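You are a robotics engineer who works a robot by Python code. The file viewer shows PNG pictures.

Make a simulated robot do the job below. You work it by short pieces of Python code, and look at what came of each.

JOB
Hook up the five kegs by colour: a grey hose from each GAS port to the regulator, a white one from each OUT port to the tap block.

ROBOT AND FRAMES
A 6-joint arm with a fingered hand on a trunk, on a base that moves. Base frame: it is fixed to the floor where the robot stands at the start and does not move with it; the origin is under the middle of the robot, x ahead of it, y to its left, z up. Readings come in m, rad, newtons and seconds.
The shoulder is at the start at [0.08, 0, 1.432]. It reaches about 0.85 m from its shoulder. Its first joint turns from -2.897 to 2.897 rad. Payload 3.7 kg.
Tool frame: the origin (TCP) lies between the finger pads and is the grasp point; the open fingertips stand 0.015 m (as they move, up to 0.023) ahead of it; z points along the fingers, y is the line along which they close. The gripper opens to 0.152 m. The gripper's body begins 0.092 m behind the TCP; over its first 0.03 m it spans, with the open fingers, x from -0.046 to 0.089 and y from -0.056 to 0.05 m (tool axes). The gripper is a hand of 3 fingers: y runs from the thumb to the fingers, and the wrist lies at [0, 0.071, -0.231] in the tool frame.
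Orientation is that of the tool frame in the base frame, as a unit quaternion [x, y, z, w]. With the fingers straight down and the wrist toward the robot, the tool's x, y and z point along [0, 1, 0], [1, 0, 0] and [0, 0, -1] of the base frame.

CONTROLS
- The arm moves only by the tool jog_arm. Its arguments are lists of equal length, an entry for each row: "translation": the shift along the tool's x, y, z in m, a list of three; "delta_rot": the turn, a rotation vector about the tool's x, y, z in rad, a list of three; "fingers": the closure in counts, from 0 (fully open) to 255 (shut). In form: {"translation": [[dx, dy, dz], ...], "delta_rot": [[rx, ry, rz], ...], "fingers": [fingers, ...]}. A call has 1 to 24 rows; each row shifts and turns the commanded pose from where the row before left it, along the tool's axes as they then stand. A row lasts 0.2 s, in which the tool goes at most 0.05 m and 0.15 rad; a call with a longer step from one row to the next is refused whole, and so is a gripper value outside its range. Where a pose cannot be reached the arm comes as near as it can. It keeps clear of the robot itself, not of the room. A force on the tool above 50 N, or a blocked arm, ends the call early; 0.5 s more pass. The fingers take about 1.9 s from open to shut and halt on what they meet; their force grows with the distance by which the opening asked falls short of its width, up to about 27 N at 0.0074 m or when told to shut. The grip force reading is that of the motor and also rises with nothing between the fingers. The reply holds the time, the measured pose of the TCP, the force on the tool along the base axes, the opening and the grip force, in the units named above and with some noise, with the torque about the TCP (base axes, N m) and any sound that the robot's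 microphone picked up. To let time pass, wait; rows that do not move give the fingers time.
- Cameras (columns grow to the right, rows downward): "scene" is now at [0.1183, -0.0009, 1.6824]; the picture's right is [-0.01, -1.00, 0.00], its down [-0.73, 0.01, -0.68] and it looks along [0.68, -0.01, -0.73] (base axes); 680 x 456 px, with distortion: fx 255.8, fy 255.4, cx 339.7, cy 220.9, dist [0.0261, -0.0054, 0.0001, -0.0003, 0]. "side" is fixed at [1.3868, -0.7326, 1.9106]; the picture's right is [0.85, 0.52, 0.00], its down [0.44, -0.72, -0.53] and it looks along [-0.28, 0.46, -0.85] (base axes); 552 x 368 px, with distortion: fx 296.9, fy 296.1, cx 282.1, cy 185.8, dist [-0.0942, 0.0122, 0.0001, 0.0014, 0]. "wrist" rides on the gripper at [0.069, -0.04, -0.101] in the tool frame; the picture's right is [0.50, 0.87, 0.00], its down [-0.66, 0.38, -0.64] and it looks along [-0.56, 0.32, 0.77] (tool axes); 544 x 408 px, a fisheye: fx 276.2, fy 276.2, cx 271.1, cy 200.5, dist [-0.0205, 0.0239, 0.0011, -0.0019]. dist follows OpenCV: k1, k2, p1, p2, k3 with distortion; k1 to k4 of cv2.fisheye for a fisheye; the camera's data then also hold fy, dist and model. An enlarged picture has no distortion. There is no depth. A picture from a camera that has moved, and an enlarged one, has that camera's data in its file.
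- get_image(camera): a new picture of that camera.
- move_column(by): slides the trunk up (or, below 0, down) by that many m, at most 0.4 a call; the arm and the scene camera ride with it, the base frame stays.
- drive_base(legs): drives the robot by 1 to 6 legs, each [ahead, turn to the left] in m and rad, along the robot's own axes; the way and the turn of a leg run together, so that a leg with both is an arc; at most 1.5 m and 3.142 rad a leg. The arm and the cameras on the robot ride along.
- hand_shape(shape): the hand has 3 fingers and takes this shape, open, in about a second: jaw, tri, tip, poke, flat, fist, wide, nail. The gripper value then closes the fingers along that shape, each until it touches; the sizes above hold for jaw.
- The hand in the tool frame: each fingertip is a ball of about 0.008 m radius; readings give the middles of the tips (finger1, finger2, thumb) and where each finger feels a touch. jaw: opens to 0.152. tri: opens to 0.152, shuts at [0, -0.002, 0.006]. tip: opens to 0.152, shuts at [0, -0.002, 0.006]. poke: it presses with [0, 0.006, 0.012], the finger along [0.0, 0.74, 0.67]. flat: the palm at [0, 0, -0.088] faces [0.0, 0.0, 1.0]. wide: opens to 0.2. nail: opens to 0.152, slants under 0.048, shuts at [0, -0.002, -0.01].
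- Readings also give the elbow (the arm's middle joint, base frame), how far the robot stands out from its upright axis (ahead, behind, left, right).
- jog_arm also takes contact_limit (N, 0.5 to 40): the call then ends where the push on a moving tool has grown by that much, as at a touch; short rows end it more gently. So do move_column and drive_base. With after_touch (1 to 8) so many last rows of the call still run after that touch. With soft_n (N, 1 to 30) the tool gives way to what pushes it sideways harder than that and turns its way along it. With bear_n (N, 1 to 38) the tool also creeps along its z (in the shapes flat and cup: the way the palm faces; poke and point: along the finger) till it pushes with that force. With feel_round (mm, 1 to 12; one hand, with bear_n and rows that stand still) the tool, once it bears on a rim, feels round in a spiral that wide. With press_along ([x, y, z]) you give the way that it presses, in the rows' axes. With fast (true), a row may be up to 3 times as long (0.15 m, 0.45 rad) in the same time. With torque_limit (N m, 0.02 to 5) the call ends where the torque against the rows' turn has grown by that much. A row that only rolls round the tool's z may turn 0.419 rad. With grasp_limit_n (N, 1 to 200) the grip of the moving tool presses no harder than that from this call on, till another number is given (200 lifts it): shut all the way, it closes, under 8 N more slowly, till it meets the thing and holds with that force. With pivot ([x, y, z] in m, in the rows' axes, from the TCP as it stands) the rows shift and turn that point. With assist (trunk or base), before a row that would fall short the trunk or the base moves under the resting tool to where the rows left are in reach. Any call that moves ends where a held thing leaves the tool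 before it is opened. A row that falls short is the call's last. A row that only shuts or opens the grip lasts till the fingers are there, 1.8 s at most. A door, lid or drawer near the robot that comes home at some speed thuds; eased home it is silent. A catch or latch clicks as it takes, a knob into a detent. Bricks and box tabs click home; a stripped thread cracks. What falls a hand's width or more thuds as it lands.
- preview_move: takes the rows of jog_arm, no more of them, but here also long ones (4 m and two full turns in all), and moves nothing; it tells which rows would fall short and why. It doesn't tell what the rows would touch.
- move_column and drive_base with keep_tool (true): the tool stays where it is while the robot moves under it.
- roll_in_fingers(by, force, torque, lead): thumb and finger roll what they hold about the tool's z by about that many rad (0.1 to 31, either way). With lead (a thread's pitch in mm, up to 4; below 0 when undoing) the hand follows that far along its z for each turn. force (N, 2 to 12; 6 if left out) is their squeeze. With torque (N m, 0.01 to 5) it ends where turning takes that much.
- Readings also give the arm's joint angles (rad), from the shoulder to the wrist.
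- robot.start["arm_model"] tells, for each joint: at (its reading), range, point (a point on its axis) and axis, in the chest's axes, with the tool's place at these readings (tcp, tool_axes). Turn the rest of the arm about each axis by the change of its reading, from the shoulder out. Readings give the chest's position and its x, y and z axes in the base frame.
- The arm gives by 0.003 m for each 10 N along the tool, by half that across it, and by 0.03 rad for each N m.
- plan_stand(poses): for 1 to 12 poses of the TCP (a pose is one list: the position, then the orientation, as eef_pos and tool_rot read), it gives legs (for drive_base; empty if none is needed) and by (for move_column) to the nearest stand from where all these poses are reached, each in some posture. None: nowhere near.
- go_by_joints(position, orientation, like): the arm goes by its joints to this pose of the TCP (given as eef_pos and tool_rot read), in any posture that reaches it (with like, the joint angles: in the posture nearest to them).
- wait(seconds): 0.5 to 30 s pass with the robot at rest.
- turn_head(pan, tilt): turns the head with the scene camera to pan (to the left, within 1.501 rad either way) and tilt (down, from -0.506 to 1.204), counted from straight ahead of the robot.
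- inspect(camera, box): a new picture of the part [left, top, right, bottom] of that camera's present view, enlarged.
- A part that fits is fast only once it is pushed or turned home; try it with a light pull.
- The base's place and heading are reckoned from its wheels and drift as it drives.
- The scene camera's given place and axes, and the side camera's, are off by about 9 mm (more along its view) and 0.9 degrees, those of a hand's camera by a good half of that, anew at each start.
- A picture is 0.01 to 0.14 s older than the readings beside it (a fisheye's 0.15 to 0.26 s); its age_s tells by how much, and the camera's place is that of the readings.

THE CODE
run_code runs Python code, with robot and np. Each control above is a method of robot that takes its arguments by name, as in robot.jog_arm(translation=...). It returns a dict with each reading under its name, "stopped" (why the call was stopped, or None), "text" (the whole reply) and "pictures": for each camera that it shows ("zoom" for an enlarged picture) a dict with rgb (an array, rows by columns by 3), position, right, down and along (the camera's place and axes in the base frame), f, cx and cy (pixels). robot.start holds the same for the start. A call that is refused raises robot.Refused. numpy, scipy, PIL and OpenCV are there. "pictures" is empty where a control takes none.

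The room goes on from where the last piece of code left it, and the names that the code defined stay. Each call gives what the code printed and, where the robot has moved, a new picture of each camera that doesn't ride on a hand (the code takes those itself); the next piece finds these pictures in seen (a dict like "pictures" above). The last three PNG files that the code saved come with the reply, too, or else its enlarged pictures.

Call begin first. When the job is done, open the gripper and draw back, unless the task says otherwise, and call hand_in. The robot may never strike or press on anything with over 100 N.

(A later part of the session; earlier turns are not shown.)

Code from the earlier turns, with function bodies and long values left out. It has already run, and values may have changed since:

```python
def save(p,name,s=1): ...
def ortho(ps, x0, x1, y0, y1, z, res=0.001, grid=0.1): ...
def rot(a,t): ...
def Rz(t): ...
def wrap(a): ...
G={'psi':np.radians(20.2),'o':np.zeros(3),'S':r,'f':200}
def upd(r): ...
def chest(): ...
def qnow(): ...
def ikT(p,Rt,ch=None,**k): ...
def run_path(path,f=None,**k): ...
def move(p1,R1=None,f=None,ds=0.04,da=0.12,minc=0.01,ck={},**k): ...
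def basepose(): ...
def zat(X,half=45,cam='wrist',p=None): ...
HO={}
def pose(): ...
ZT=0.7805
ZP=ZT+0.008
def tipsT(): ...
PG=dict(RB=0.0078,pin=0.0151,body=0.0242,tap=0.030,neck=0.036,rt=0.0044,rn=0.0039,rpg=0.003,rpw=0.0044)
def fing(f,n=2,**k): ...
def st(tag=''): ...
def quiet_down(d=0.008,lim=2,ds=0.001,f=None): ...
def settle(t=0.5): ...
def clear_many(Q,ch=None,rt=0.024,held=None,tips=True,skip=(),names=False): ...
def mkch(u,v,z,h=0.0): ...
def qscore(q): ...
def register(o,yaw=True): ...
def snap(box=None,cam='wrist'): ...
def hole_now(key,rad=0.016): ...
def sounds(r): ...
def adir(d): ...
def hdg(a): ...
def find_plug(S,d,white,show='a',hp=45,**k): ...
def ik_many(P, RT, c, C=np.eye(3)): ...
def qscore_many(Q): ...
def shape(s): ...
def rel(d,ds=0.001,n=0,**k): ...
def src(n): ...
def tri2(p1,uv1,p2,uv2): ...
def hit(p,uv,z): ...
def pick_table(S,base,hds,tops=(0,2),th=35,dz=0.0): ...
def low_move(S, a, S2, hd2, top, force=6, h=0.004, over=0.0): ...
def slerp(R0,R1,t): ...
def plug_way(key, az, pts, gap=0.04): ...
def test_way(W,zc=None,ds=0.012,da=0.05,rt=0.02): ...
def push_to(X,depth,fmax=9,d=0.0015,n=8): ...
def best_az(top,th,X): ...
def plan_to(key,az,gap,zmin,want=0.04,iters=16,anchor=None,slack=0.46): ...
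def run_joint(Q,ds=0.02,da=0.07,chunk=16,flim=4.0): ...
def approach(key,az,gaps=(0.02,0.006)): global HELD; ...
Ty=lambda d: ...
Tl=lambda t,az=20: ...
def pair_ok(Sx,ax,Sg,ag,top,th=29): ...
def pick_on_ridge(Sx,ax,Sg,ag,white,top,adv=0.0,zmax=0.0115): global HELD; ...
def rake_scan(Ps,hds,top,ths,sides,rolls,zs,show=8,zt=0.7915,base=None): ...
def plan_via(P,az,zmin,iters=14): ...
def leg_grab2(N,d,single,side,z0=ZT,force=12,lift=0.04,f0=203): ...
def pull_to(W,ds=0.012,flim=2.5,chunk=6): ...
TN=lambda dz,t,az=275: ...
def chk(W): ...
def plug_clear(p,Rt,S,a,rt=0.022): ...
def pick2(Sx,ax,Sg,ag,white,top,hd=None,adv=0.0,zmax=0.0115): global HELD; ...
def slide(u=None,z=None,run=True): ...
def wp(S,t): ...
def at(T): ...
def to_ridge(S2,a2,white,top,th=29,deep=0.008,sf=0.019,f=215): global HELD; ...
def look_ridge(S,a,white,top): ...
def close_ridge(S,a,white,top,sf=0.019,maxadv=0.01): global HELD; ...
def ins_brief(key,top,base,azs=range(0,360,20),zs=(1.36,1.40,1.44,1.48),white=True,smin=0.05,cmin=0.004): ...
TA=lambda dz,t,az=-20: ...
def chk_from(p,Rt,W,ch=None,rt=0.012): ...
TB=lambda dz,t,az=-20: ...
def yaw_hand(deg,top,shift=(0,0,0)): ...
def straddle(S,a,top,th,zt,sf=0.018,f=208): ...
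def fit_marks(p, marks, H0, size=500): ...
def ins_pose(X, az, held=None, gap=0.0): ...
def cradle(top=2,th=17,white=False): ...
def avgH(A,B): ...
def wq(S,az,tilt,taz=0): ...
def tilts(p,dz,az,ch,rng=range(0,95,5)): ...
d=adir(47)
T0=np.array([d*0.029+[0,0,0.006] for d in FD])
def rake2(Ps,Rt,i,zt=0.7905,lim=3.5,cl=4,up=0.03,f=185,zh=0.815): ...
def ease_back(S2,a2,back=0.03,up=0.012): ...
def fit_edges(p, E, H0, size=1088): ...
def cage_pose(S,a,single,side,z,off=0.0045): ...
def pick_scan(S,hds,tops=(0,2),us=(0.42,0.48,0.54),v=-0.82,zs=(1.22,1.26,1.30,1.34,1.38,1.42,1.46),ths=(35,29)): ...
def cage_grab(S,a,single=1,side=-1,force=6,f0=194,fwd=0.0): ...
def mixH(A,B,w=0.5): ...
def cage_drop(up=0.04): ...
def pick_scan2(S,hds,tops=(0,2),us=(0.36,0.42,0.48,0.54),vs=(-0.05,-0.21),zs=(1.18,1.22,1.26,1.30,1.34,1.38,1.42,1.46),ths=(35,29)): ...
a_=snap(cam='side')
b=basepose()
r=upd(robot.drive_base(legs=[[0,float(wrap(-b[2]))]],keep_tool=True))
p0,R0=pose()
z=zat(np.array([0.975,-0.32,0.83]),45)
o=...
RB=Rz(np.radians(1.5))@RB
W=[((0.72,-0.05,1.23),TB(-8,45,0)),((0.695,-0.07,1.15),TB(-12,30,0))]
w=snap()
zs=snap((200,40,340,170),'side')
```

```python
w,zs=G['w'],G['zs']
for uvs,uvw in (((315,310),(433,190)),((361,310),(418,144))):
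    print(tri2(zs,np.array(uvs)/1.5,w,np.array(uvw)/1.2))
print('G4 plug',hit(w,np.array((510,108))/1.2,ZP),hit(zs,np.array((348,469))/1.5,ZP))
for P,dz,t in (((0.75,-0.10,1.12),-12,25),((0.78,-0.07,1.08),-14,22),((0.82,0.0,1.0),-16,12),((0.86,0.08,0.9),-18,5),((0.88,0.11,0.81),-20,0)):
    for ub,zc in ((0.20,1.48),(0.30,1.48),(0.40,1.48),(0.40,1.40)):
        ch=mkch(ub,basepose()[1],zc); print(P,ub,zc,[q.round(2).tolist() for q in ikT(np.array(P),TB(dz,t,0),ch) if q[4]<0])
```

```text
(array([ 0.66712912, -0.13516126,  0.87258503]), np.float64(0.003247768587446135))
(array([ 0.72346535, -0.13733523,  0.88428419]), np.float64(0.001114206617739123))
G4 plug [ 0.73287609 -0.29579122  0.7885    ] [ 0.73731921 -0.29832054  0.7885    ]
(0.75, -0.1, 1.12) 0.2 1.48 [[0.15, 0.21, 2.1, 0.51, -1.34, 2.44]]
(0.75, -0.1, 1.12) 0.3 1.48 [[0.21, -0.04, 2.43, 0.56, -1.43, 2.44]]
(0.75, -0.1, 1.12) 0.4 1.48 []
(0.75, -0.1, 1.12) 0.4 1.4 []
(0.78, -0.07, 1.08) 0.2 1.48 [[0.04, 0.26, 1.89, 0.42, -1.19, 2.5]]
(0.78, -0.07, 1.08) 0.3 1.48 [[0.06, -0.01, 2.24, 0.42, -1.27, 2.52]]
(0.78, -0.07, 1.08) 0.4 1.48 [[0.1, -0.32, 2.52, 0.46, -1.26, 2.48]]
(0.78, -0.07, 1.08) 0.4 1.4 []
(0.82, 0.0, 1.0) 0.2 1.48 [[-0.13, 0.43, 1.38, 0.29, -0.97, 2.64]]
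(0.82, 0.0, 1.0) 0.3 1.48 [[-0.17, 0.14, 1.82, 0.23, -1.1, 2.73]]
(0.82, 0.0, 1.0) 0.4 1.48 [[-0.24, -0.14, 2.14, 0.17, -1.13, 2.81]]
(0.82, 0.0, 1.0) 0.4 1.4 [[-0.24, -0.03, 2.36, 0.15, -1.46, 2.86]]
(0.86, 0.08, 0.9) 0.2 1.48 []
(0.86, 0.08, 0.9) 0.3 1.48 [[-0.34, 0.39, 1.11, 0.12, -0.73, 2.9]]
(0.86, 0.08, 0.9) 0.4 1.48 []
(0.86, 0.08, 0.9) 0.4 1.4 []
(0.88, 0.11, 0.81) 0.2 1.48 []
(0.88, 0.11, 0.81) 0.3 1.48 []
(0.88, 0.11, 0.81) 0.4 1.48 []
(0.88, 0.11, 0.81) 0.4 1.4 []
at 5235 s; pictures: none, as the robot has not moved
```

```python
slide(u=0.28)
T0=np.array([0.738,-0.18,ZT]); d=adir(72)
W=[((0.738,-0.115,1.13),TB(-10,27,0)),((0.738,-0.113,1.078),TB(-8,22,0))]
for ph,L,dz,t in ((22,0.305,-5,18),(35,0.305,0,14)):
    W.append((T0+L*(np.sin(np.radians(ph))*d+[0,0,np.cos(np.radians(ph))]),TB(dz,t,0)))
chk(W); pull_to(W[:2]); settle(1.0); a_=snap((200,60,340,170),'side'); pull_to(W[2:]); settle(); 
save(np.hstack([a_['rgb'],snap((200,60,340,170),'side')['rgb']]),'b',1.4); save(snap(),'a',1.2)
for ph,L,dz,t in ((50,0.31,5,10),(65,0.32,10,5),(78,0.33,14,0),(86,0.335,16,0)):
    P=T0+L*(np.sin(np.radians(ph))*d+[0,0,np.cos(np.radians(ph))])
    for ub,zc in ((0.28,1.48),(0.40,1.48),(0.40,1.40)):
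        ch=mkch(ub,basepose()[1],zc); print(P.round(3),ub,zc,[q.round(2).tolist() for q in ikT(np.array(P),TB(dz,t,0),ch) if q[4]<0])
```

```text
Traceback (most recent call last):
  File "code678", line 1, in <module>
    slide(u=0.28)
    ~~~~~^^^^^^^^
  File "code512", line 7, in slide
    if qs is None: raise Exception('slide bad %s'%(wv,))
                   ^^^^^^^^^^^^^^^^^^^^^^^^^^^^^^^^^^^^^
Exception: slide bad ('limit', 0, array([ 0.13, -0.09,  2.58,  0.48, -1.41,  2.52]))
at 5235 s; pictures: none, as the robot has not moved
```

```python
T0=np.array([0.738,-0.18,ZT]); d=adir(72)
W=[((0.738,-0.115,1.13),TB(-10,27,0)),((0.738,-0.113,1.078),TB(-8,22,0))]
for ph,L,dz,t in ((22,0.305,-5,18),(35,0.305,0,14)):
    W.append((T0+L*(np.sin(np.radians(ph))*d+[0,0,np.cos(np.radians(ph))]),TB(dz,t,0)))
chk(W); pull_to(W[:2]); settle(1.0); a_=snap((200,60,340,170),'side'); pull_to(W[2:]); settle(); 
save(np.hstack([a_['rgb'],snap((200,60,340,170),'side')['rgb']]),'b',1.4); save(snap(),'a',1.2)
for ph,L,dz,t in ((50,0.31,5,10),(65,0.32,10,5),(78,0.33,14,0),(86,0.335,16,0)):
    P=T0+L*(np.sin(np.radians(ph))*d+[0,0,np.cos(np.radians(ph))])
    for ub,zc in ((0.30,1.48),(0.36,1.44),(0.40,1.40)):
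        ch=mkch(ub,basepose()[1],zc); print(P.round(3),ub,zc,[q.round(2).tolist() for q in ikT(np.array(P),TB(dz,t,0),ch) if q[4]<0])
```

```text
(0.2334, 'table', 'f2tip', 18) (array([-0.04,  0.09,  1.62,  0.47, -1.39,  2.3 ]), array([ 0.24,  0.36,  2.36,  0.6 , -1.23,  2.5 ]))
[(0.6, 0.5, 0.0035), (0.58, 0.6, 0.0035)] [ 0.23  0.17  2.02  0.6  -1.34  2.3 ]
[(0.6, 0.3, 0.0035), (0.64, 0.8, 0.0035)] [-0.04  0.36  1.62  0.47 -1.23  2.35]
[0.811 0.046 0.98 ] 0.3 1.48 [[-0.23, 0.19, 1.7, 0.41, -1.17, 2.41]]
[0.811 0.046 0.98 ] 0.36 1.44 [[-0.28, 0.06, 2.03, 0.35, -1.34, 2.53]]
[0.811 0.046 0.98 ] 0.4 1.4 [[-0.32, 0.01, 2.26, 0.32, -1.5, 2.62]]
[0.828 0.096 0.916] 0.3 1.48 [[-0.32, 0.34, 1.26, 0.47, -0.99, 2.31]]
[0.828 0.096 0.916] 0.36 1.44 [[-0.37, 0.17, 1.66, 0.38, -1.18, 2.48]]
[0.828 0.096 0.916] 0.4 1.4 [[-0.42, 0.09, 1.92, 0.33, -1.33, 2.59]]
[0.838 0.127 0.849] 0.3 1.48 [[-0.36, 0.65, 0.46, 0.73, -0.67, 1.96]]
[0.838 0.127 0.849] 0.36 1.44 [[-0.41, 0.3, 1.23, 0.48, -1.0, 2.34]]
[0.838 0.127 0.849] 0.4 1.4 [[-0.45, 0.18, 1.56, 0.41, -1.17, 2.49]]
[0.841 0.138 0.804] 0.3 1.48 []
[0.841 0.138 0.804] 0.36 1.44 [[-0.43, 0.39, 0.91, 0.58, -0.81, 2.18]]
[0.841 0.138 0.804] 0.4 1.4 [[-0.47, 0.22, 1.33, 0.46, -1.0, 2.38]]
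at 5246 s; pictures: scene, side, b.png, a.png
```

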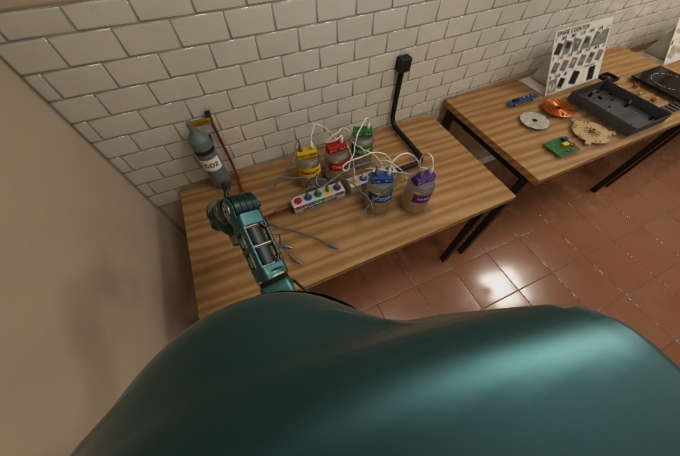

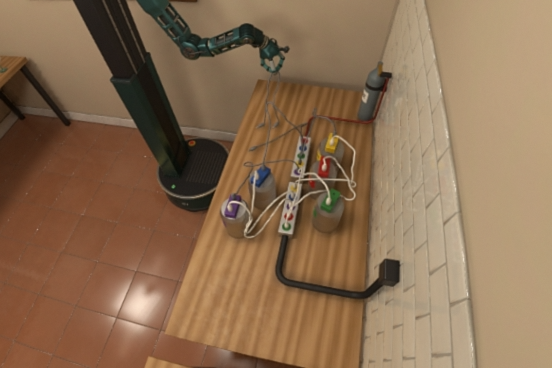

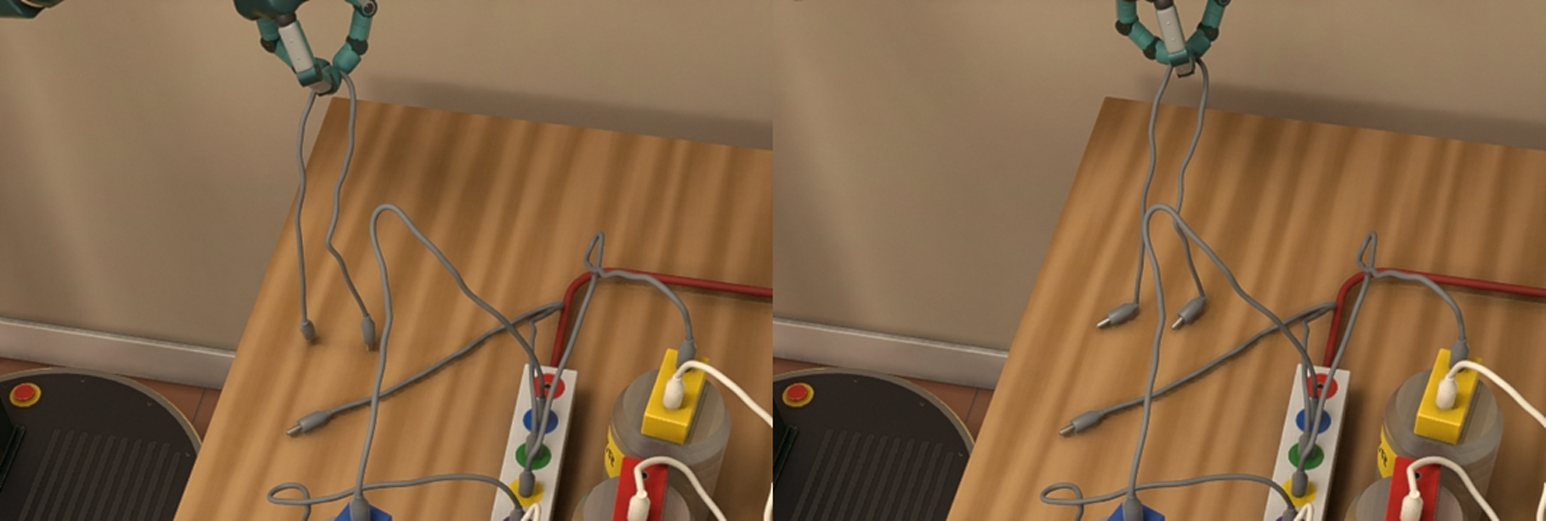

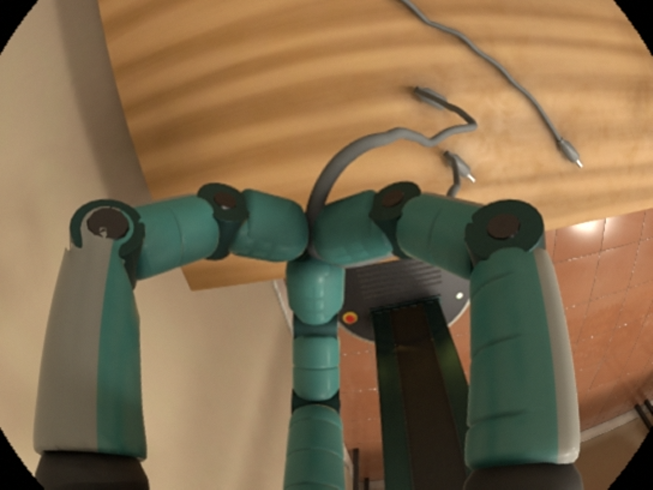

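```python
slide(u=0.38,z=1.42)
T0=np.array([0.725,-0.175,ZT]); d=adir(66); W=[]
for ph,L,dz,t in ((50,0.32,0,10),(65,0.33,4,5),(78,0.335,8,0),(87,0.338,10,0)):
    W.append((T0+L*(np.sin(np.radians(ph))*d+[0,0,np.cos(np.radians(ph))]),TB(dz,t,0)))
print(W[-1][0]); chk(W); pull_to(W); settle(); st('end'); a_=snap((200,60,340,170),'side')
quiet_down(0.015,2.0,0.003); st('down')
fing(205,3); rel([0,0,0.05],0.01); settle()
save(np.hstack([a_['rgb'],snap((200,60,340,170),'side')['rgb']]),'b',1.4); save(snap(),'a',1.2)
```

```text
slide (0.2615, 'table', 'f2m', 0) [-0.07 -0.04  2.41  0.42 -1.58  2.54]
slid z 1.0308 tipz [1.0403 1.0376 1.0409] r [0.0099 0.0112 0.0114] tz [-0.0094 -0.0096 -0.0084] [False, False, False] chord None 0.0035 12.1 [-0.1, -0.5, 0.0]
[ 0.381 -0.09   0.02 ] [ 0.383 -0.088  1.423] [ 0.0006 -0.0031  0.001 ]
[0.86228858 0.13335519 0.79818955]
(0.0039, 'table', 'f1tip', 23) (array([-0.4 , -0.03,  1.05,  0.29, -1.54,  2.35]), array([-0.1 ,  0.33,  2.37,  0.49, -0.83,  2.65]))
Traceback (most recent call last):
  File "code680", line 5, in <module>
    print(W[-1][0]); chk(W); pull_to(W); settle(); st('end'); a_=snap((200,60,340,170),'side')
                             ~~~~~~~^^^
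  File "code482", line 6, in pull_to
    if qs is None or wv[0]<0.008 or min(q[1] for q in qs)<-0.32: raise Exception('bad %s'%(wv,))
                                                                 ^^^^^^^^^^^^^^^^^^^^^^^^^^^^^^^
Exception: bad (0.0039, 'table', 'f1tip', 27)
at 5252 s; pictures: scene, side
```

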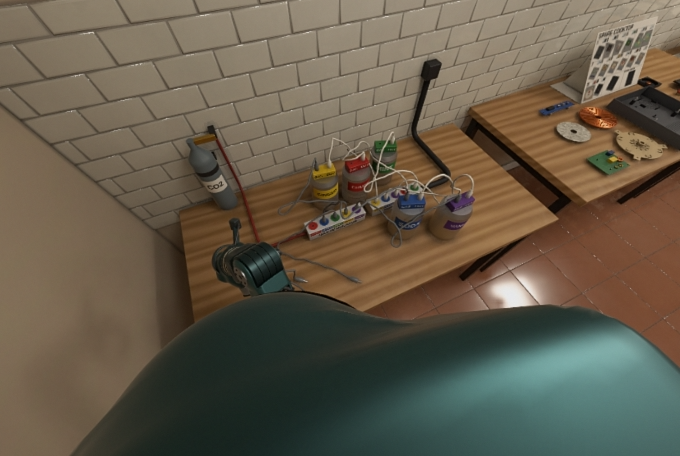

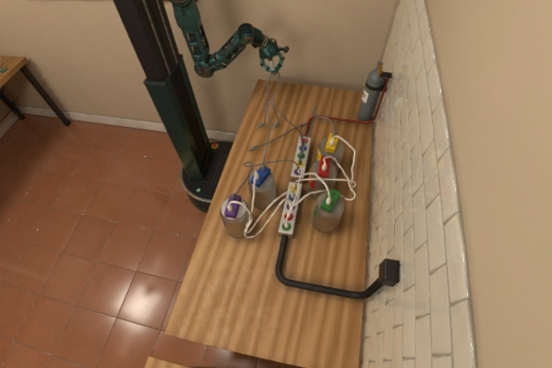

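```python
W[-1]=(W[-1][0]+[0,0,0.01],W[-1][1]); pull_to(W); settle(); st('end'); a_=snap((200,60,340,170),'side')
quiet_down(0.024,2.0,0.003); st('down')
fing(205,3); rel([0,0,0.05],0.01); settle()
save(np.hstack([a_['rgb'],snap((200,60,340,170),'side')['rgb']]),'b',1.4); save(snap(),'a',1.2)
```

```text
[(0.66, 0.6, 0.0034), (0.69, 0.7, 0.0034), (0.72, 0.7, 0.0034), (0.74, 0.6, 0.0034), (0.75, 1.1, 0.0034)] [-0.4   0.32  1.12  0.46 -0.87  2.39]
end z 0.8082 tipz [0.8181 0.8178 0.8166] r [0.0099 0.0112 0.0114] tz [-0.0098 -0.0096 -0.0084] [False, False, False] chord None 0.0034 12.3 [0.1, 0.2, -0.1]
down z 0.7847 tipz [0.7945 0.7943 0.793 ] r [0.0099 0.0112 0.0114] tz [-0.0098 -0.0096 -0.0084] [False, False, False] chord None 0.0033 12.3 [0.0, -0.6, 0.3]
at 5266 s; pictures: scene, side, b.png, a.png
```

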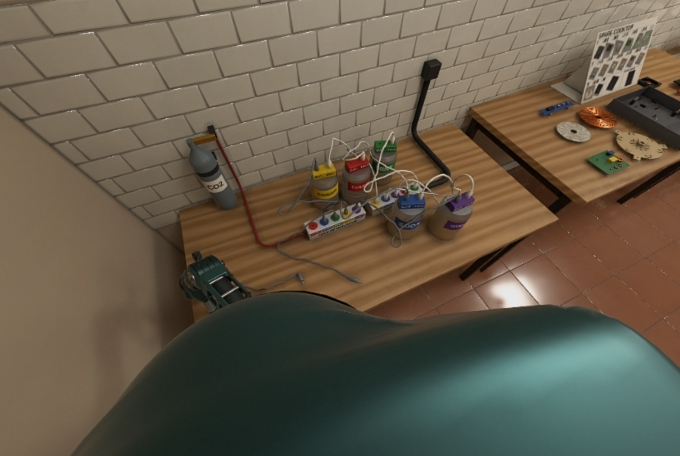

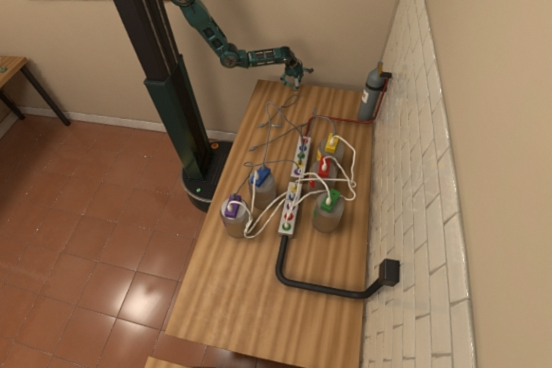

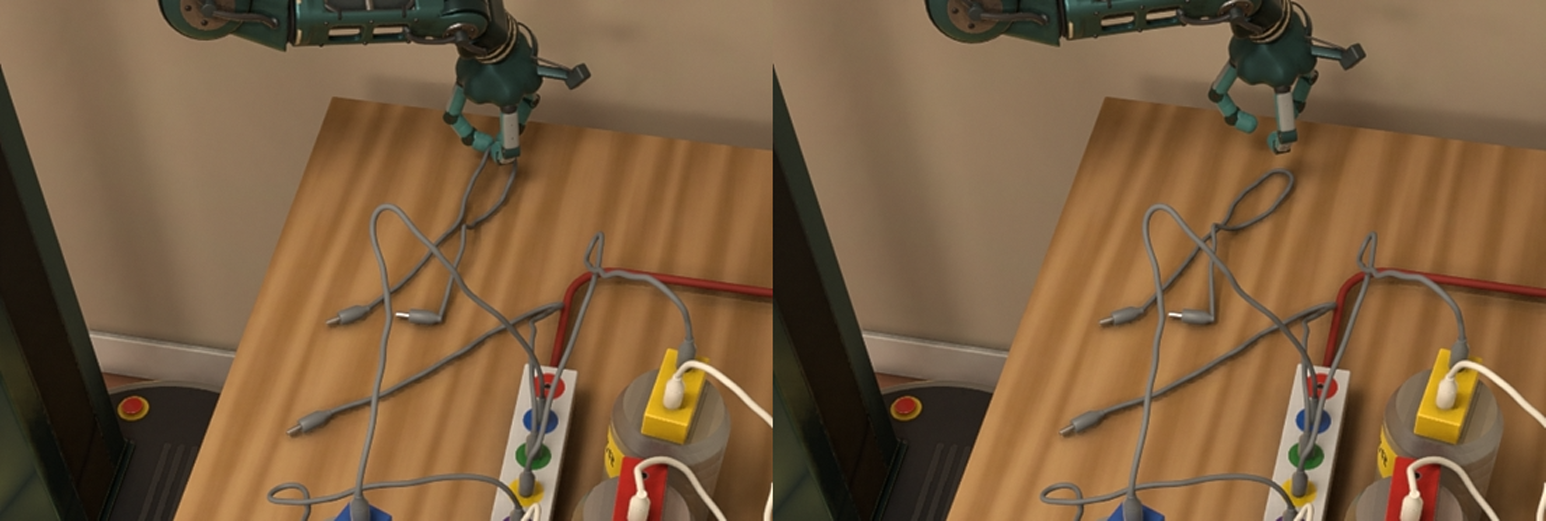

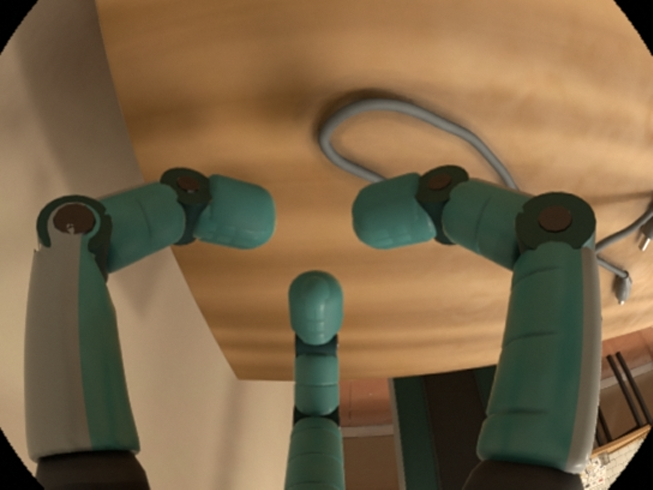

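```python
p0,R0=pose(); move([0.80,0.05,0.95],R0,ds=0.02,ck={'rt':0.026}); settle()
shape('tri'); fing(60,3,grasp_limit_n=200)
p0,R0=pose(); R1=Rz(np.radians(5))@R0
print([q.round(2) for q in ikT(np.array([0.76,-0.08,0.96]),R1) if q[4]<0])
move([0.76,-0.08,0.96],R1,ds=0.02,ck={'rt':0.066}); settle()
w=snap(); save(w,'a',1.4); G['w']=w
zs=snap((215,70,345,190),'side'); G['zs']=zs; save(zs,'b',2)
save(ortho([w],0.62,1.04,-0.40,0.16,ZP,0.0006,0.05),'c')
```

```text
[array([ 0.23, -0.02,  2.15,  0.68, -1.82,  2.15])]
at 5274 s; pictures: scene, side, a.png, b.png, c.png
```

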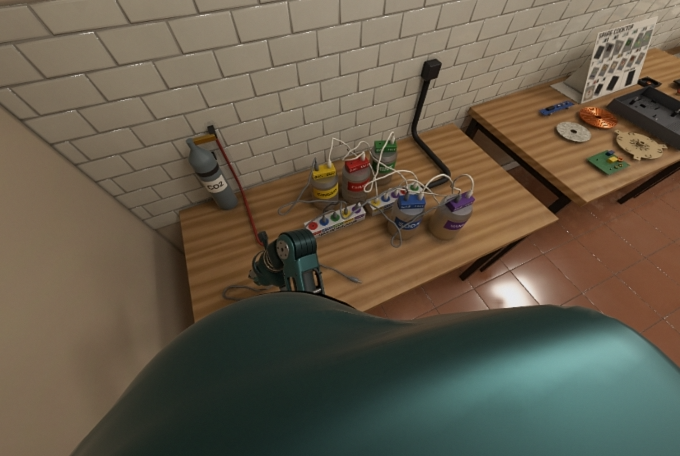

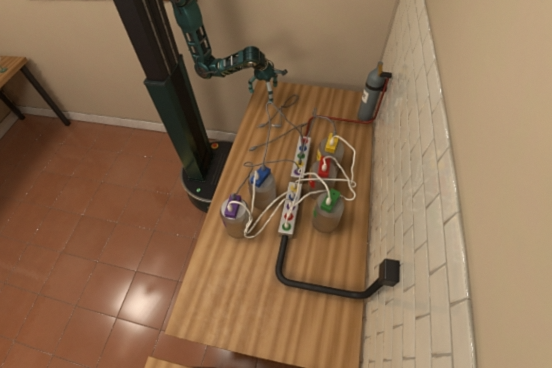

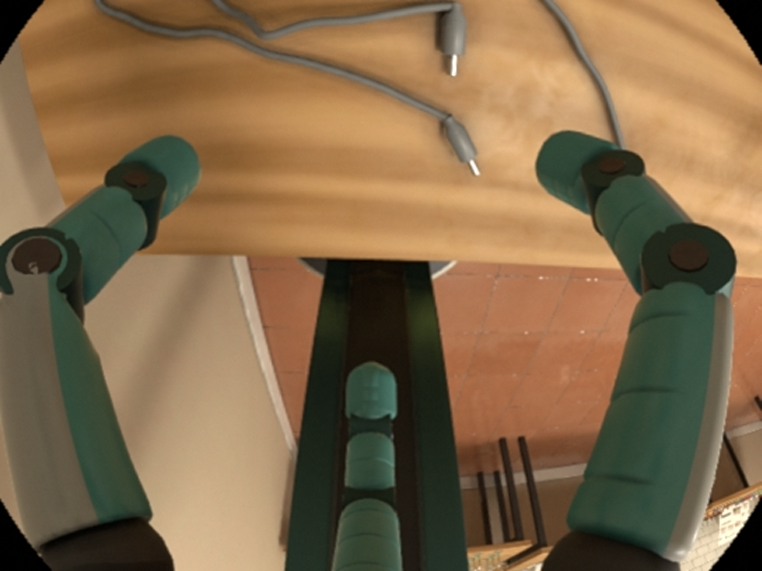

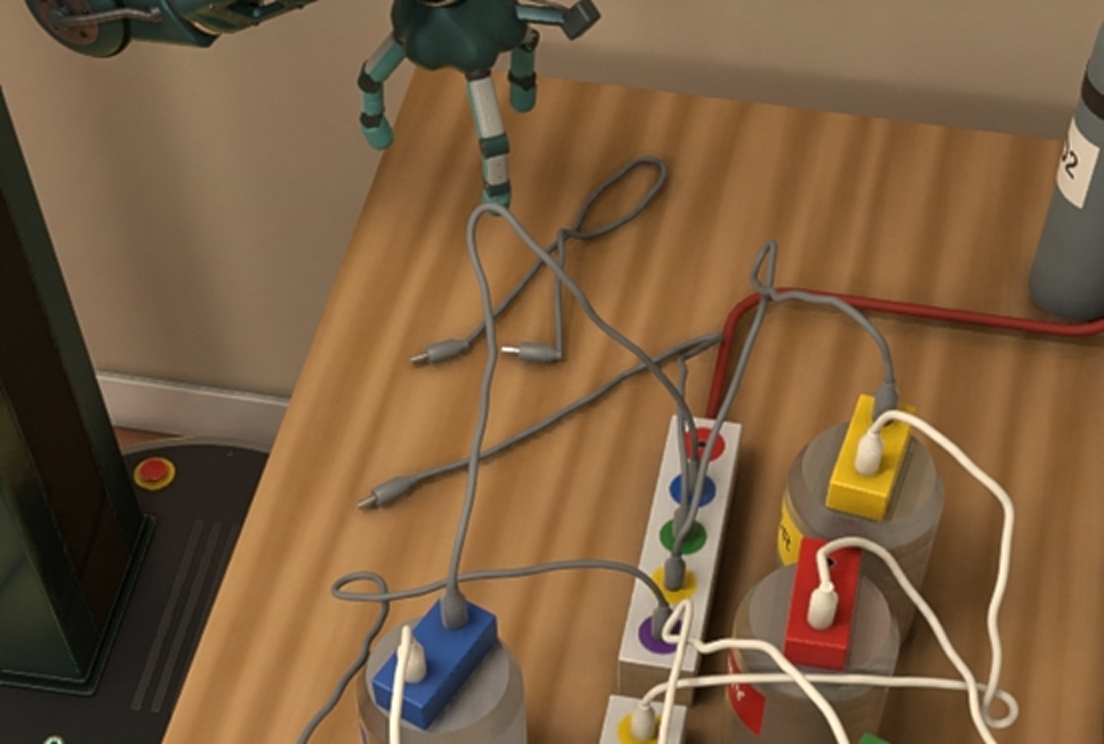

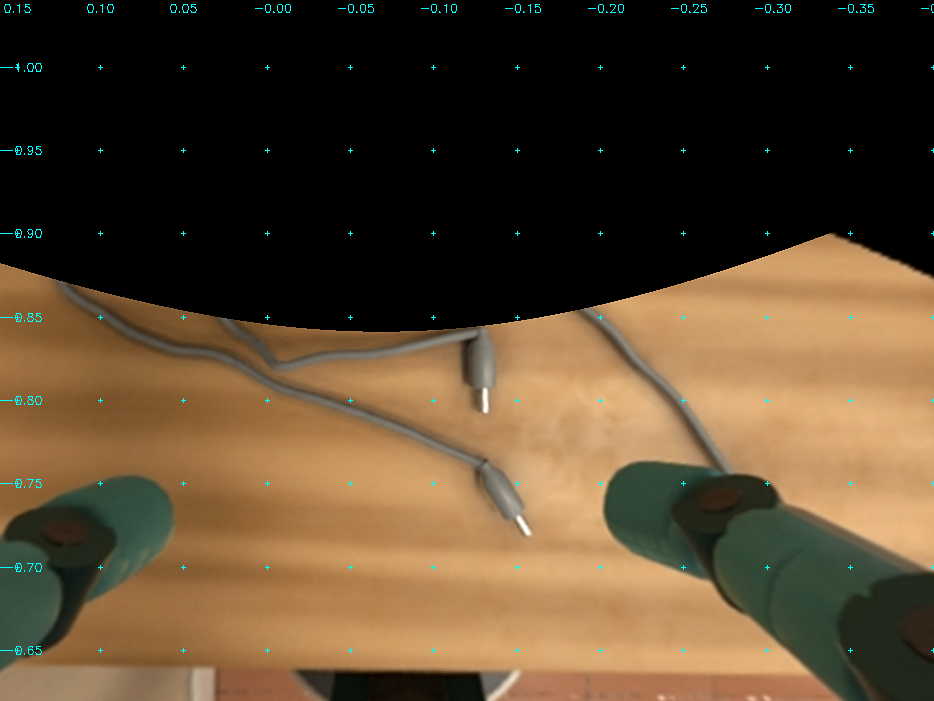

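```python
p0,R0=pose()
R1=rot(adir(-20+90),np.radians(-38))@Rz(np.radians(0))@R0
P1=np.array([0.80,-0.08,0.99]); print([q.round(2) for q in ikT(P1,R1) if q[4]<0])
fing(0); move(P1,R1,ds=0.02,ck={'rt':0.085}); settle()
w1=snap(); G['w1']=w1; save(w1,'a',1.6)
z1=zat(np.array([0.975,-0.26,0.88]),110); G['z1']=z1; save(z1,'b',1.8)
X2=hole_now('regR',0.02)
zs=snap((270,100,345,175),'side'); G['zs']=zs; save(zs,'c',2)
```

```text
[array([ 0.07, -0.34,  2.33,  0.51, -1.13,  1.77])]
hole regR [ 1.  -1.6] r 3.71
at 5277 s; pictures: scene, side, a.png, b.png, c.png
```

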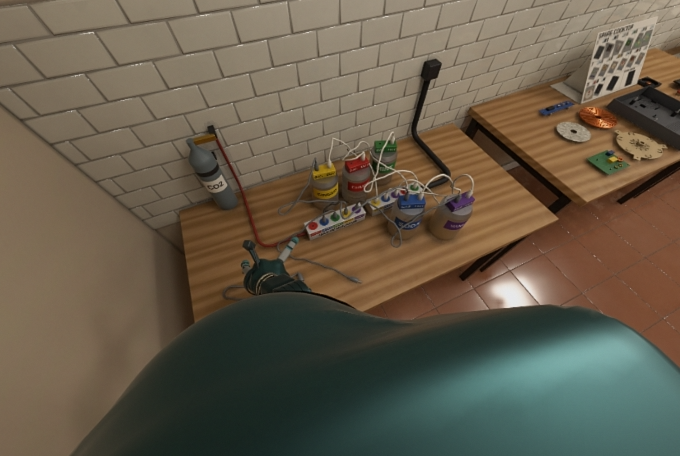

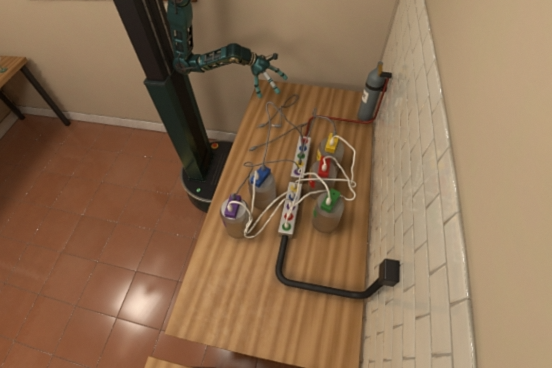

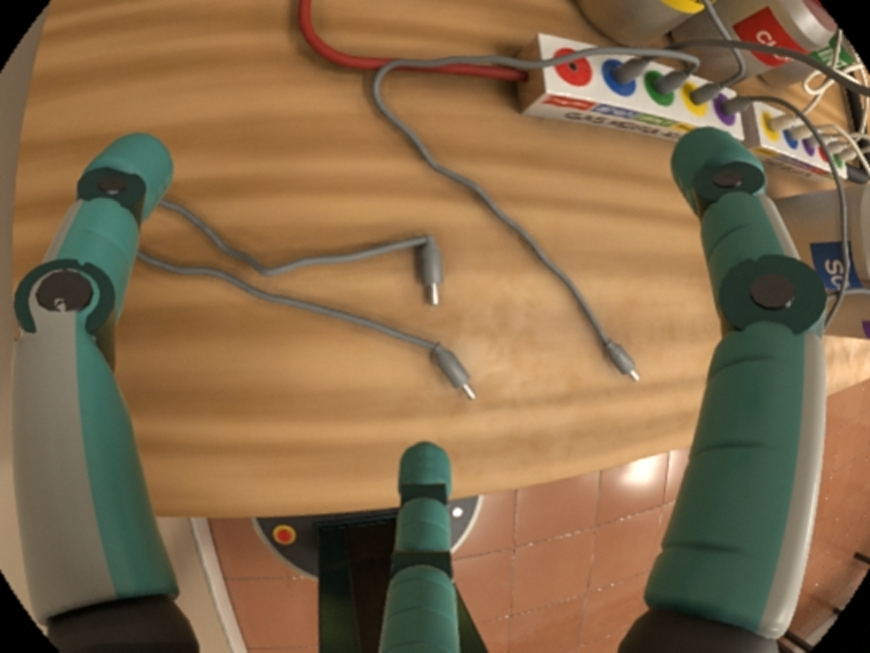

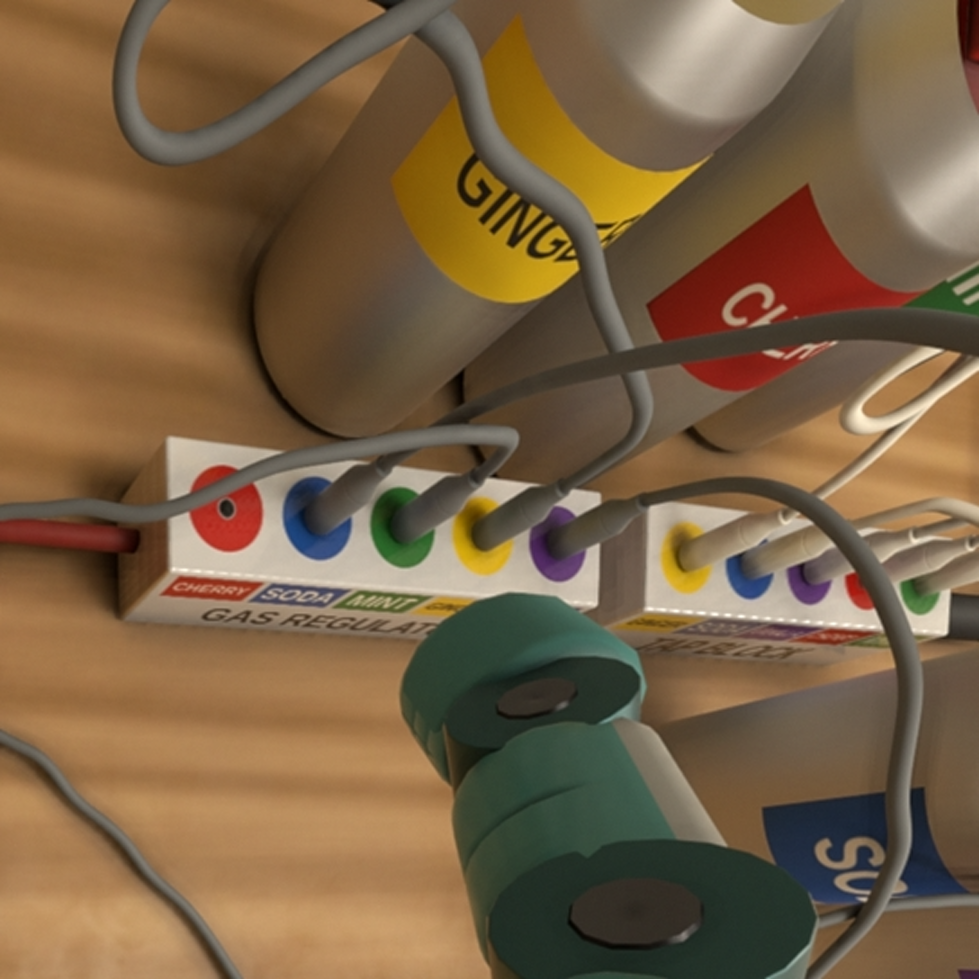

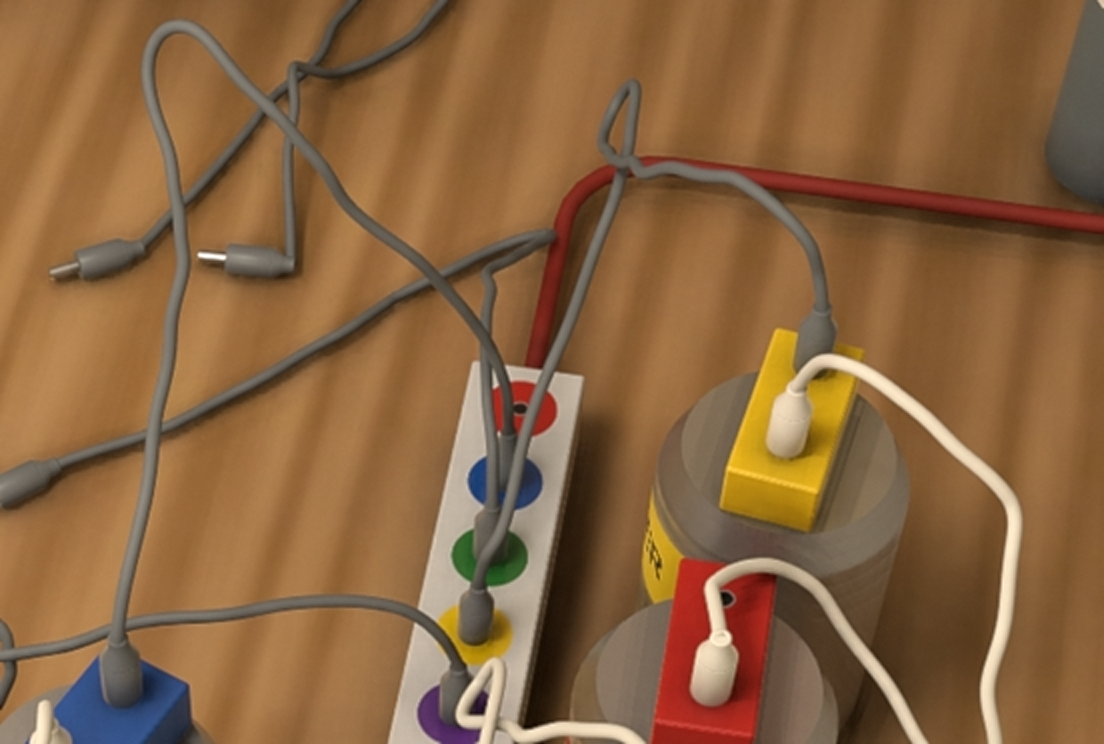

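```python
register({'regR':X2})
z1,zs=G['z1'],G['zs']
def poly3(p1,L1,s1,p2,L2,s2):
    L2=np.array(L2,float); D=np.concatenate([np.linspace(L2[i],L2[i+1],25) for i in range(len(L2)-1)]); out=[]
    for uv in L1:
        r=[tri2(p1,np.array(uv)/s1,p2,x/s2) for x in D]; i=int(np.argmin([x[1] for x in r])); out.append((r[i][0].round(3).tolist(),round(r[i][1]*1000,1)))
    return out
print('G4',poly3(z1,[(510,437),(420,438),(340,452),(280,465),(220,490),(150,512),(60,510)],1.8,zs,[(487,510),(492,470),(488,400),(486,340),(490,290),(488,270),(520,250),(550,237)],2))
print('blue',poly3(z1,[(400,455),(480,408),(560,375),(700,345),(850,325),(970,325)],1.8,zs,[(508,435),(503,385),(480,335),(430,275),(360,215),(290,130),(220,55),(180,27)],2))
print('yellow',poly3(z1,[(620,455),(640,410),(600,300),(560,200),(480,135),(440,30),(300,90),(170,150),(125,80)],1.8,zs,[(478,585),(490,545),(510,490),(530,420),(565,330),(600,235),(622,175),(635,110),(630,82)],2))
print('G4 kink',hit(G['w1'],np.array((380,85))/1.6,0.785),hit(G['w1'],np.array((435,168))/1.6,0.784),'red',[tri2(G['w1'],np.array((325,52))/1.6,zs,np.array((585,185))/2)])
```

```text
registered 1 shift [ 1.  -1.6] yaw 0.0 res 0.0
G4 [([0.969, -0.315, 0.896], np.float64(0.1)), ([0.959, -0.268, 0.903], np.float64(0.1)), ([0.957, -0.243, 0.896], np.float64(0.1)), ([0.955, -0.225, 0.889], np.float64(0.0)), ([0.954, -0.21, 0.876], np.float64(0.0)), ([0.951, -0.188, 0.866], np.float64(0.2)), ([0.959, -0.16, 0.848], np.float64(0.3))]
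blue [([0.973, -0.288, 0.875], np.float64(0.0)), ([0.971, -0.293, 0.903], np.float64(0.2)), ([0.97, -0.304, 0.921], np.float64(0.0)), ([0.95, -0.302, 0.958], np.float64(0.2)), ([0.934, -0.306, 0.985], np.float64(0.0)), ([0.922, -0.309, 1.001], np.float64(0.1))]
yellow [([0.976, -0.384, 0.884], np.float64(0.0)), ([0.98, -0.369, 0.9], np.float64(0.0)), ([0.99, -0.313, 0.926], np.float64(0.5)), ([0.998, -0.276, 0.942], np.float64(0.5)), ([1.003, -0.242, 0.947], np.float64(0.3)), ([1.009, -0.216, 0.959], np.float64(0.2)), ([1.009, -0.192, 0.942], np.float64(0.1)), ([1.008, -0.165, 0.925], np.float64(0.3)), ([1.01, -0.147, 0.936], np.float64(0.4))]
G4 kink [ 0.96736676 -0.09719608  0.785     ] [ 0.89708262 -0.1374971   0.784     ] red [(array([ 0.98729732, -0.0552531 ,  0.8004206 ]), np.float64(0.005124845581699604))]
at 5277 s; pictures: none, as the robot has not moved
```

```python
b=basepose(); print(b)
for S_ in ((0.73,-0.15),(0.80,-0.16),(0.72,-0.30),(0.76,-0.22)):
    pick_scan2(S_,(230,245,260,275),tops=(0,),us=(0.26,0.31,0.36,0.42),vs=(b[1],),zs=(1.10,1.14,1.18,1.22,1.26))
def ins_brief2(key,top,base,azs,tilt=10,zs=(1.28,1.32,1.36,1.40,1.44,1.48),smin=0.05,cmin=0.002):
    held=cradle(top,tilt,False); row=[]
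    for az in azs:
        best=None
        for z in zs:
            ch=mkch(base[0],base[1],z); A=[[q for q in ikT(*ins_pose(HO[key],np.radians(az),held,gap=g),ch) if q[4]<0] for g in (0.0,0.03)]
            if not(A[0] and A[1]) or np.abs(A[0][0]-A[1][0]).max()>0.8: continue
            Q=np.array([A[0][0],A[1][0]]); cl=clear_many(Q[:1],(ch[0]-[0,0,0.015],ch[1]),rt=0.02,tips=False)[0]; s=min(qscore(q) for q in Q)
            if s>smin and cl>cmin and Q[:,1].min()>-0.32 and (best is None or s>best[0]): best=(s,z,Q[0,5],cl)
        if best: row.append('%d:%.2f@%.2f q6=%.1f c%d'%(az,best[0],best[1],best[2],best[3]*1000))
    print(key,'top',top,np.round(base,2),' | '.join(row))
for key,us in (('regR',(0.40,0.50)),('Rg',(0.50,0.57)),('Gg',(0.57,))):
    G['target']=key
    for u in us: ins_brief2(key,0,(u,b[1]),range(120,320,15))
G['target']=None
```

```text
[ 0.37980006 -0.08807101  0.01958797]
[ 0.73 -0.15] top 0 230:0.04 c124(red) 0.26,-0.09,1.14 q6 2.9 | 245:0.16 c145(red) 0.26,-0.09,1.14 q6 2.7 | 260:0.27 c162(red) 0.26,-0.09,1.18 q6 2.6 | 275:0.41 c152(self) 0.26,-0.09,1.18 q6 2.4
[ 0.8  -0.16] top 0 230:0.07 c60(red) 0.31,-0.09,1.10 q6 2.9 | 245:0.19 c80(red) 0.26,-0.09,1.10 q6 2.7 | 260:0.31 c97(red) 0.26,-0.09,1.14 q6 2.6 | 275:0.41 c117(red) 0.26,-0.09,1.14 q6 2.3
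[ 0.72 -0.3 ] top 0 230:0.24 c98(blocks) 0.36,-0.09,1.18 q6 2.6 | 245:0.32 c114(blocks) 0.26,-0.09,1.14 q6 2.5 | 260:0.37 c132(blocks) 0.26,-0.09,1.14 q6 2.2 | 275:0.40 c144(self) 0.26,-0.09,1.14 q6 2.0
[ 0.76 -0.22] top 0 230:0.15 c75(blocks) 0.26,-0.09,1.10 q6 2.8 | 245:0.25 c94(blocks) 0.26,-0.09,1.14 q6 2.6 | 260:0.34 c117(blocks) 0.26,-0.09,1.14 q6 2.4 | 275:0.39 c143(blocks) 0.26,-0.09,1.14 q6 2.2
regR top 0 [ 0.4  -0.09] 120:0.18@1.36 q6=-1.2 c23 | 135:0.31@1.36 q6=-1.4 c15 | 150:0.45@1.36 q6=-1.7 c10 | 165:0.60@1.36 q6=-1.9 c9 | 180:0.67@1.36 q6=-2.2 c13 | 195:0.48@1.40 q6=-2.5 c20 | 210:0.12@1.48 q6=-2.9 c29 | 225:0.11@1.48 q6=2.8 c24 | 240:0.35@1.44 q6=2.5 c13 | 255:0.51@1.36 q6=2.4 c3 | 285:0.36@1.32 q6=2.0 c3 | 300:0.18@1.28 q6=1.8 c14 | 315:0.08@1.28 q6=1.5 c25
regR top 0 [ 0.5  -0.09] 120:0.33@1.48 q6=-1.0 c23 | 135:0.45@1.48 q6=-1.3 c15 | 150:0.56@1.44 q6=-1.6 c10 | 165:0.73@1.44 q6=-1.9 c9 | 180:0.76@1.44 q6=-2.2 c13 | 195:0.44@1.48 q6=-2.5 c20 | 225:0.19@1.48 q6=2.8 c24 | 240:0.54@1.48 q6=2.4 c13 | 255:0.61@1.40 q6=2.3 c3 | 285:0.42@1.44 q6=1.7 c3 | 300:0.29@1.44 q6=1.5 c14 | 315:0.12@1.44 q6=1.3 c25
Rg top 0 [ 0.5  -0.09] 120:0.23@1.32 q6=-1.6 c22 | 135:0.35@1.32 q6=-1.9 c15 | 150:0.46@1.36 q6=-2.1 c9 | 165:0.52@1.36 q6=-2.4 c9 | 180:0.36@1.44 q6=-2.6 c13 | 210:0.08@1.48 q6=2.9 c28 | 225:0.30@1.40 q6=2.6 c24 | 240:0.32@1.28 q6=2.5 c13 | 255:0.09@1.28 q6=2.2 c4
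Rg top 0 [ 0.57 -0.09] 120:0.34@1.44 q6=-1.6 c22 | 135:0.47@1.44 q6=-1.9 c15 | 150:0.59@1.44 q6=-2.2 c9 | 165:0.57@1.48 q6=-2.4 c9 | 180:0.26@1.48 q6=-2.7 c13 | 210:0.12@1.48 q6=2.8 c28 | 225:0.41@1.48 q6=2.5 c24 | 240:0.46@1.40 q6=2.4 c13 | 255:0.33@1.36 q6=2.2 c4
Gg top 0 [ 0.57 -0.09]
at 5277 s; pictures: none, as the robot has not moved
```

```python
SA,aA=np.array([0.731,-0.147,ZP]),adir(211); SB,aB=np.array([0.807,-0.128,ZP]),adir(183)
def cage_scan(L,single,side,us=(0.30,0.38,0.46),zs=(1.28,1.32,1.36,1.40,1.44,1.48),v=None):
    v=basepose()[1] if v is None else v; res=[]
    PP=[cage_pose(np.array([S[0],S[1],ZP]),adir(h),single,side,z) for S,h in L for z in (ZT+0.016,ZT+0.07)]
    for u in us:
        for z in zs:
            Q=ik_many(np.array([x[0] for x in PP]),np.array([x[1] for x in PP]),np.array([u,v,z])); s=qscore_many(Q).min()
            if not s>0.03 or Q[:,1].min()<-0.32: continue
            cl=clear_many(Q,mkch(u,v,z),rt=0.028,tips=False,names=True,skip=('table',)); res.append((round(float(s),2),u,z,cl[:3],Q[::2,5].round(1).tolist()))
    print('single',single,'side',side,sorted(res,reverse=True)[:2])
for single in (0,1,2):
    cage_scan([(SA,211),((0.755,-0.165),260)],single,-1); cage_scan([(SB,183),((0.835,-0.16),262)],single,-1)
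```

```text
single 0 side -1 [(0.19, 0.38, 1.48, (0.0846, 'self', 'elbow'), [-1.0, -1.6]), (0.17, 0.46, 1.48, (0.0056, 'self', 'elbow'), [-1.0, -1.6])]
single 0 side -1 []
single 1 side -1 [(0.17, 0.38, 1.48, (0.0299, 'self', 'elbow'), [2.7, 1.6]), (0.14, 0.38, 1.44, (0.0244, 'self', 'elbow'), [2.7, 1.7])]
single 1 side -1 [(0.3, 0.46, 1.48, (0.025, 'self', 'elbow'), [-2.5, 1.5]), (0.3, 0.38, 1.48, (0.0712, 'blocks', 'f1k1'), [-2.4, 1.5])]
single 2 side -1 []
single 2 side -1 []
at 5277 s; pictures: none, as the robot has not moved
```

```python
Rv=cage_pose(SA,adir(262),1,-1,0.8)[1]
move([0.79,-0.11,0.93],Rv,ds=0.02,ck={'rt':0.085}); fing(110); move([0.79,-0.12,0.875],Rv,ds=0.015,ck={'rt':0.055}); settle()
SA,aA=find_plug(SA,211,False,'a',sp=0.006); SB,aB=find_plug(SB,183,False,'b',sp=0.006)
def nudge(S,a,hd1,r=0.040,z=0.7915):
    N=np.array(S)-np.array(a)*PG['neck']; h0=hdg(a)%360; sg=np.sign(wrap(np.radians(hd1-h0))); h1=h0+np.degrees(wrap(np.radians(hd1-h0)))
    A=np.linspace(h0-sg*46,h1-sg*27,max(4,int(abs(h1-h0)/6)+4)); P=[N+adir(x)*r for x in A]; Rt=pose()[1]
    fing(238); off=pose()[0]-tipsT().mean(0)
    move(np.array([P[0][0],P[0][1],0.815])+off,Rt,ds=0.012,minc=0.0,ck={'rt':0.012,'tips':False}); settle()
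    quiet_down(tipsT()[:,2].min()-z,2.5,0.002); st('down')
    if tipsT()[:,2].min()>0.795: print('HIGH'); rel([0,0,0.02],0.005); return False
    zz=pose()[0][2]; path=[(np.array([p[0]+off[0],p[1]+off[1],zz]),Rt) for p in P[1:]]
    run_path(path+[path[-1]],contact_limit=3); d=P[-1]-P[-2]; d/=np.linalg.norm(d); rel(-d*0.003,0.003); rel([0,0,0.03],0.01); return True
print(nudge(SB,aB,262)); print(nudge(SA,aA,258))
move([0.79,-0.14,0.875],Rv,ds=0.015,ck={'rt':0.02}); fing(110); settle()
w=snap(); save(ortho([w],0.68,0.90,-0.26,-0.04,ZP,0.0003,0.02),'c')
```

```text
plug [ 0.7312 -0.1485  0.7883] -147.4 0.679
plug [ 0.8063 -0.1294  0.7877] -178.7 0.692
down z 0.7974 tipz [0.793  0.7915 0.7909] r [0.011  0.0125 0.0131] tz [0.0045 0.0059 0.0065] [True, False, False] chord None 0.0106 0.0 [-0.3, 0.0, 1.3]
True
down z 0.7984 tipz [0.7914 0.7925 0.7918] r [0.0126 0.0125 0.0131] tz [0.007  0.0059 0.0065] [False, False, False] chord None 0.0109 0.0 [-0.2, -0.5, 0.5]
True
at 5308 s; pictures: scene, side, a.png, b.png, c.png
```

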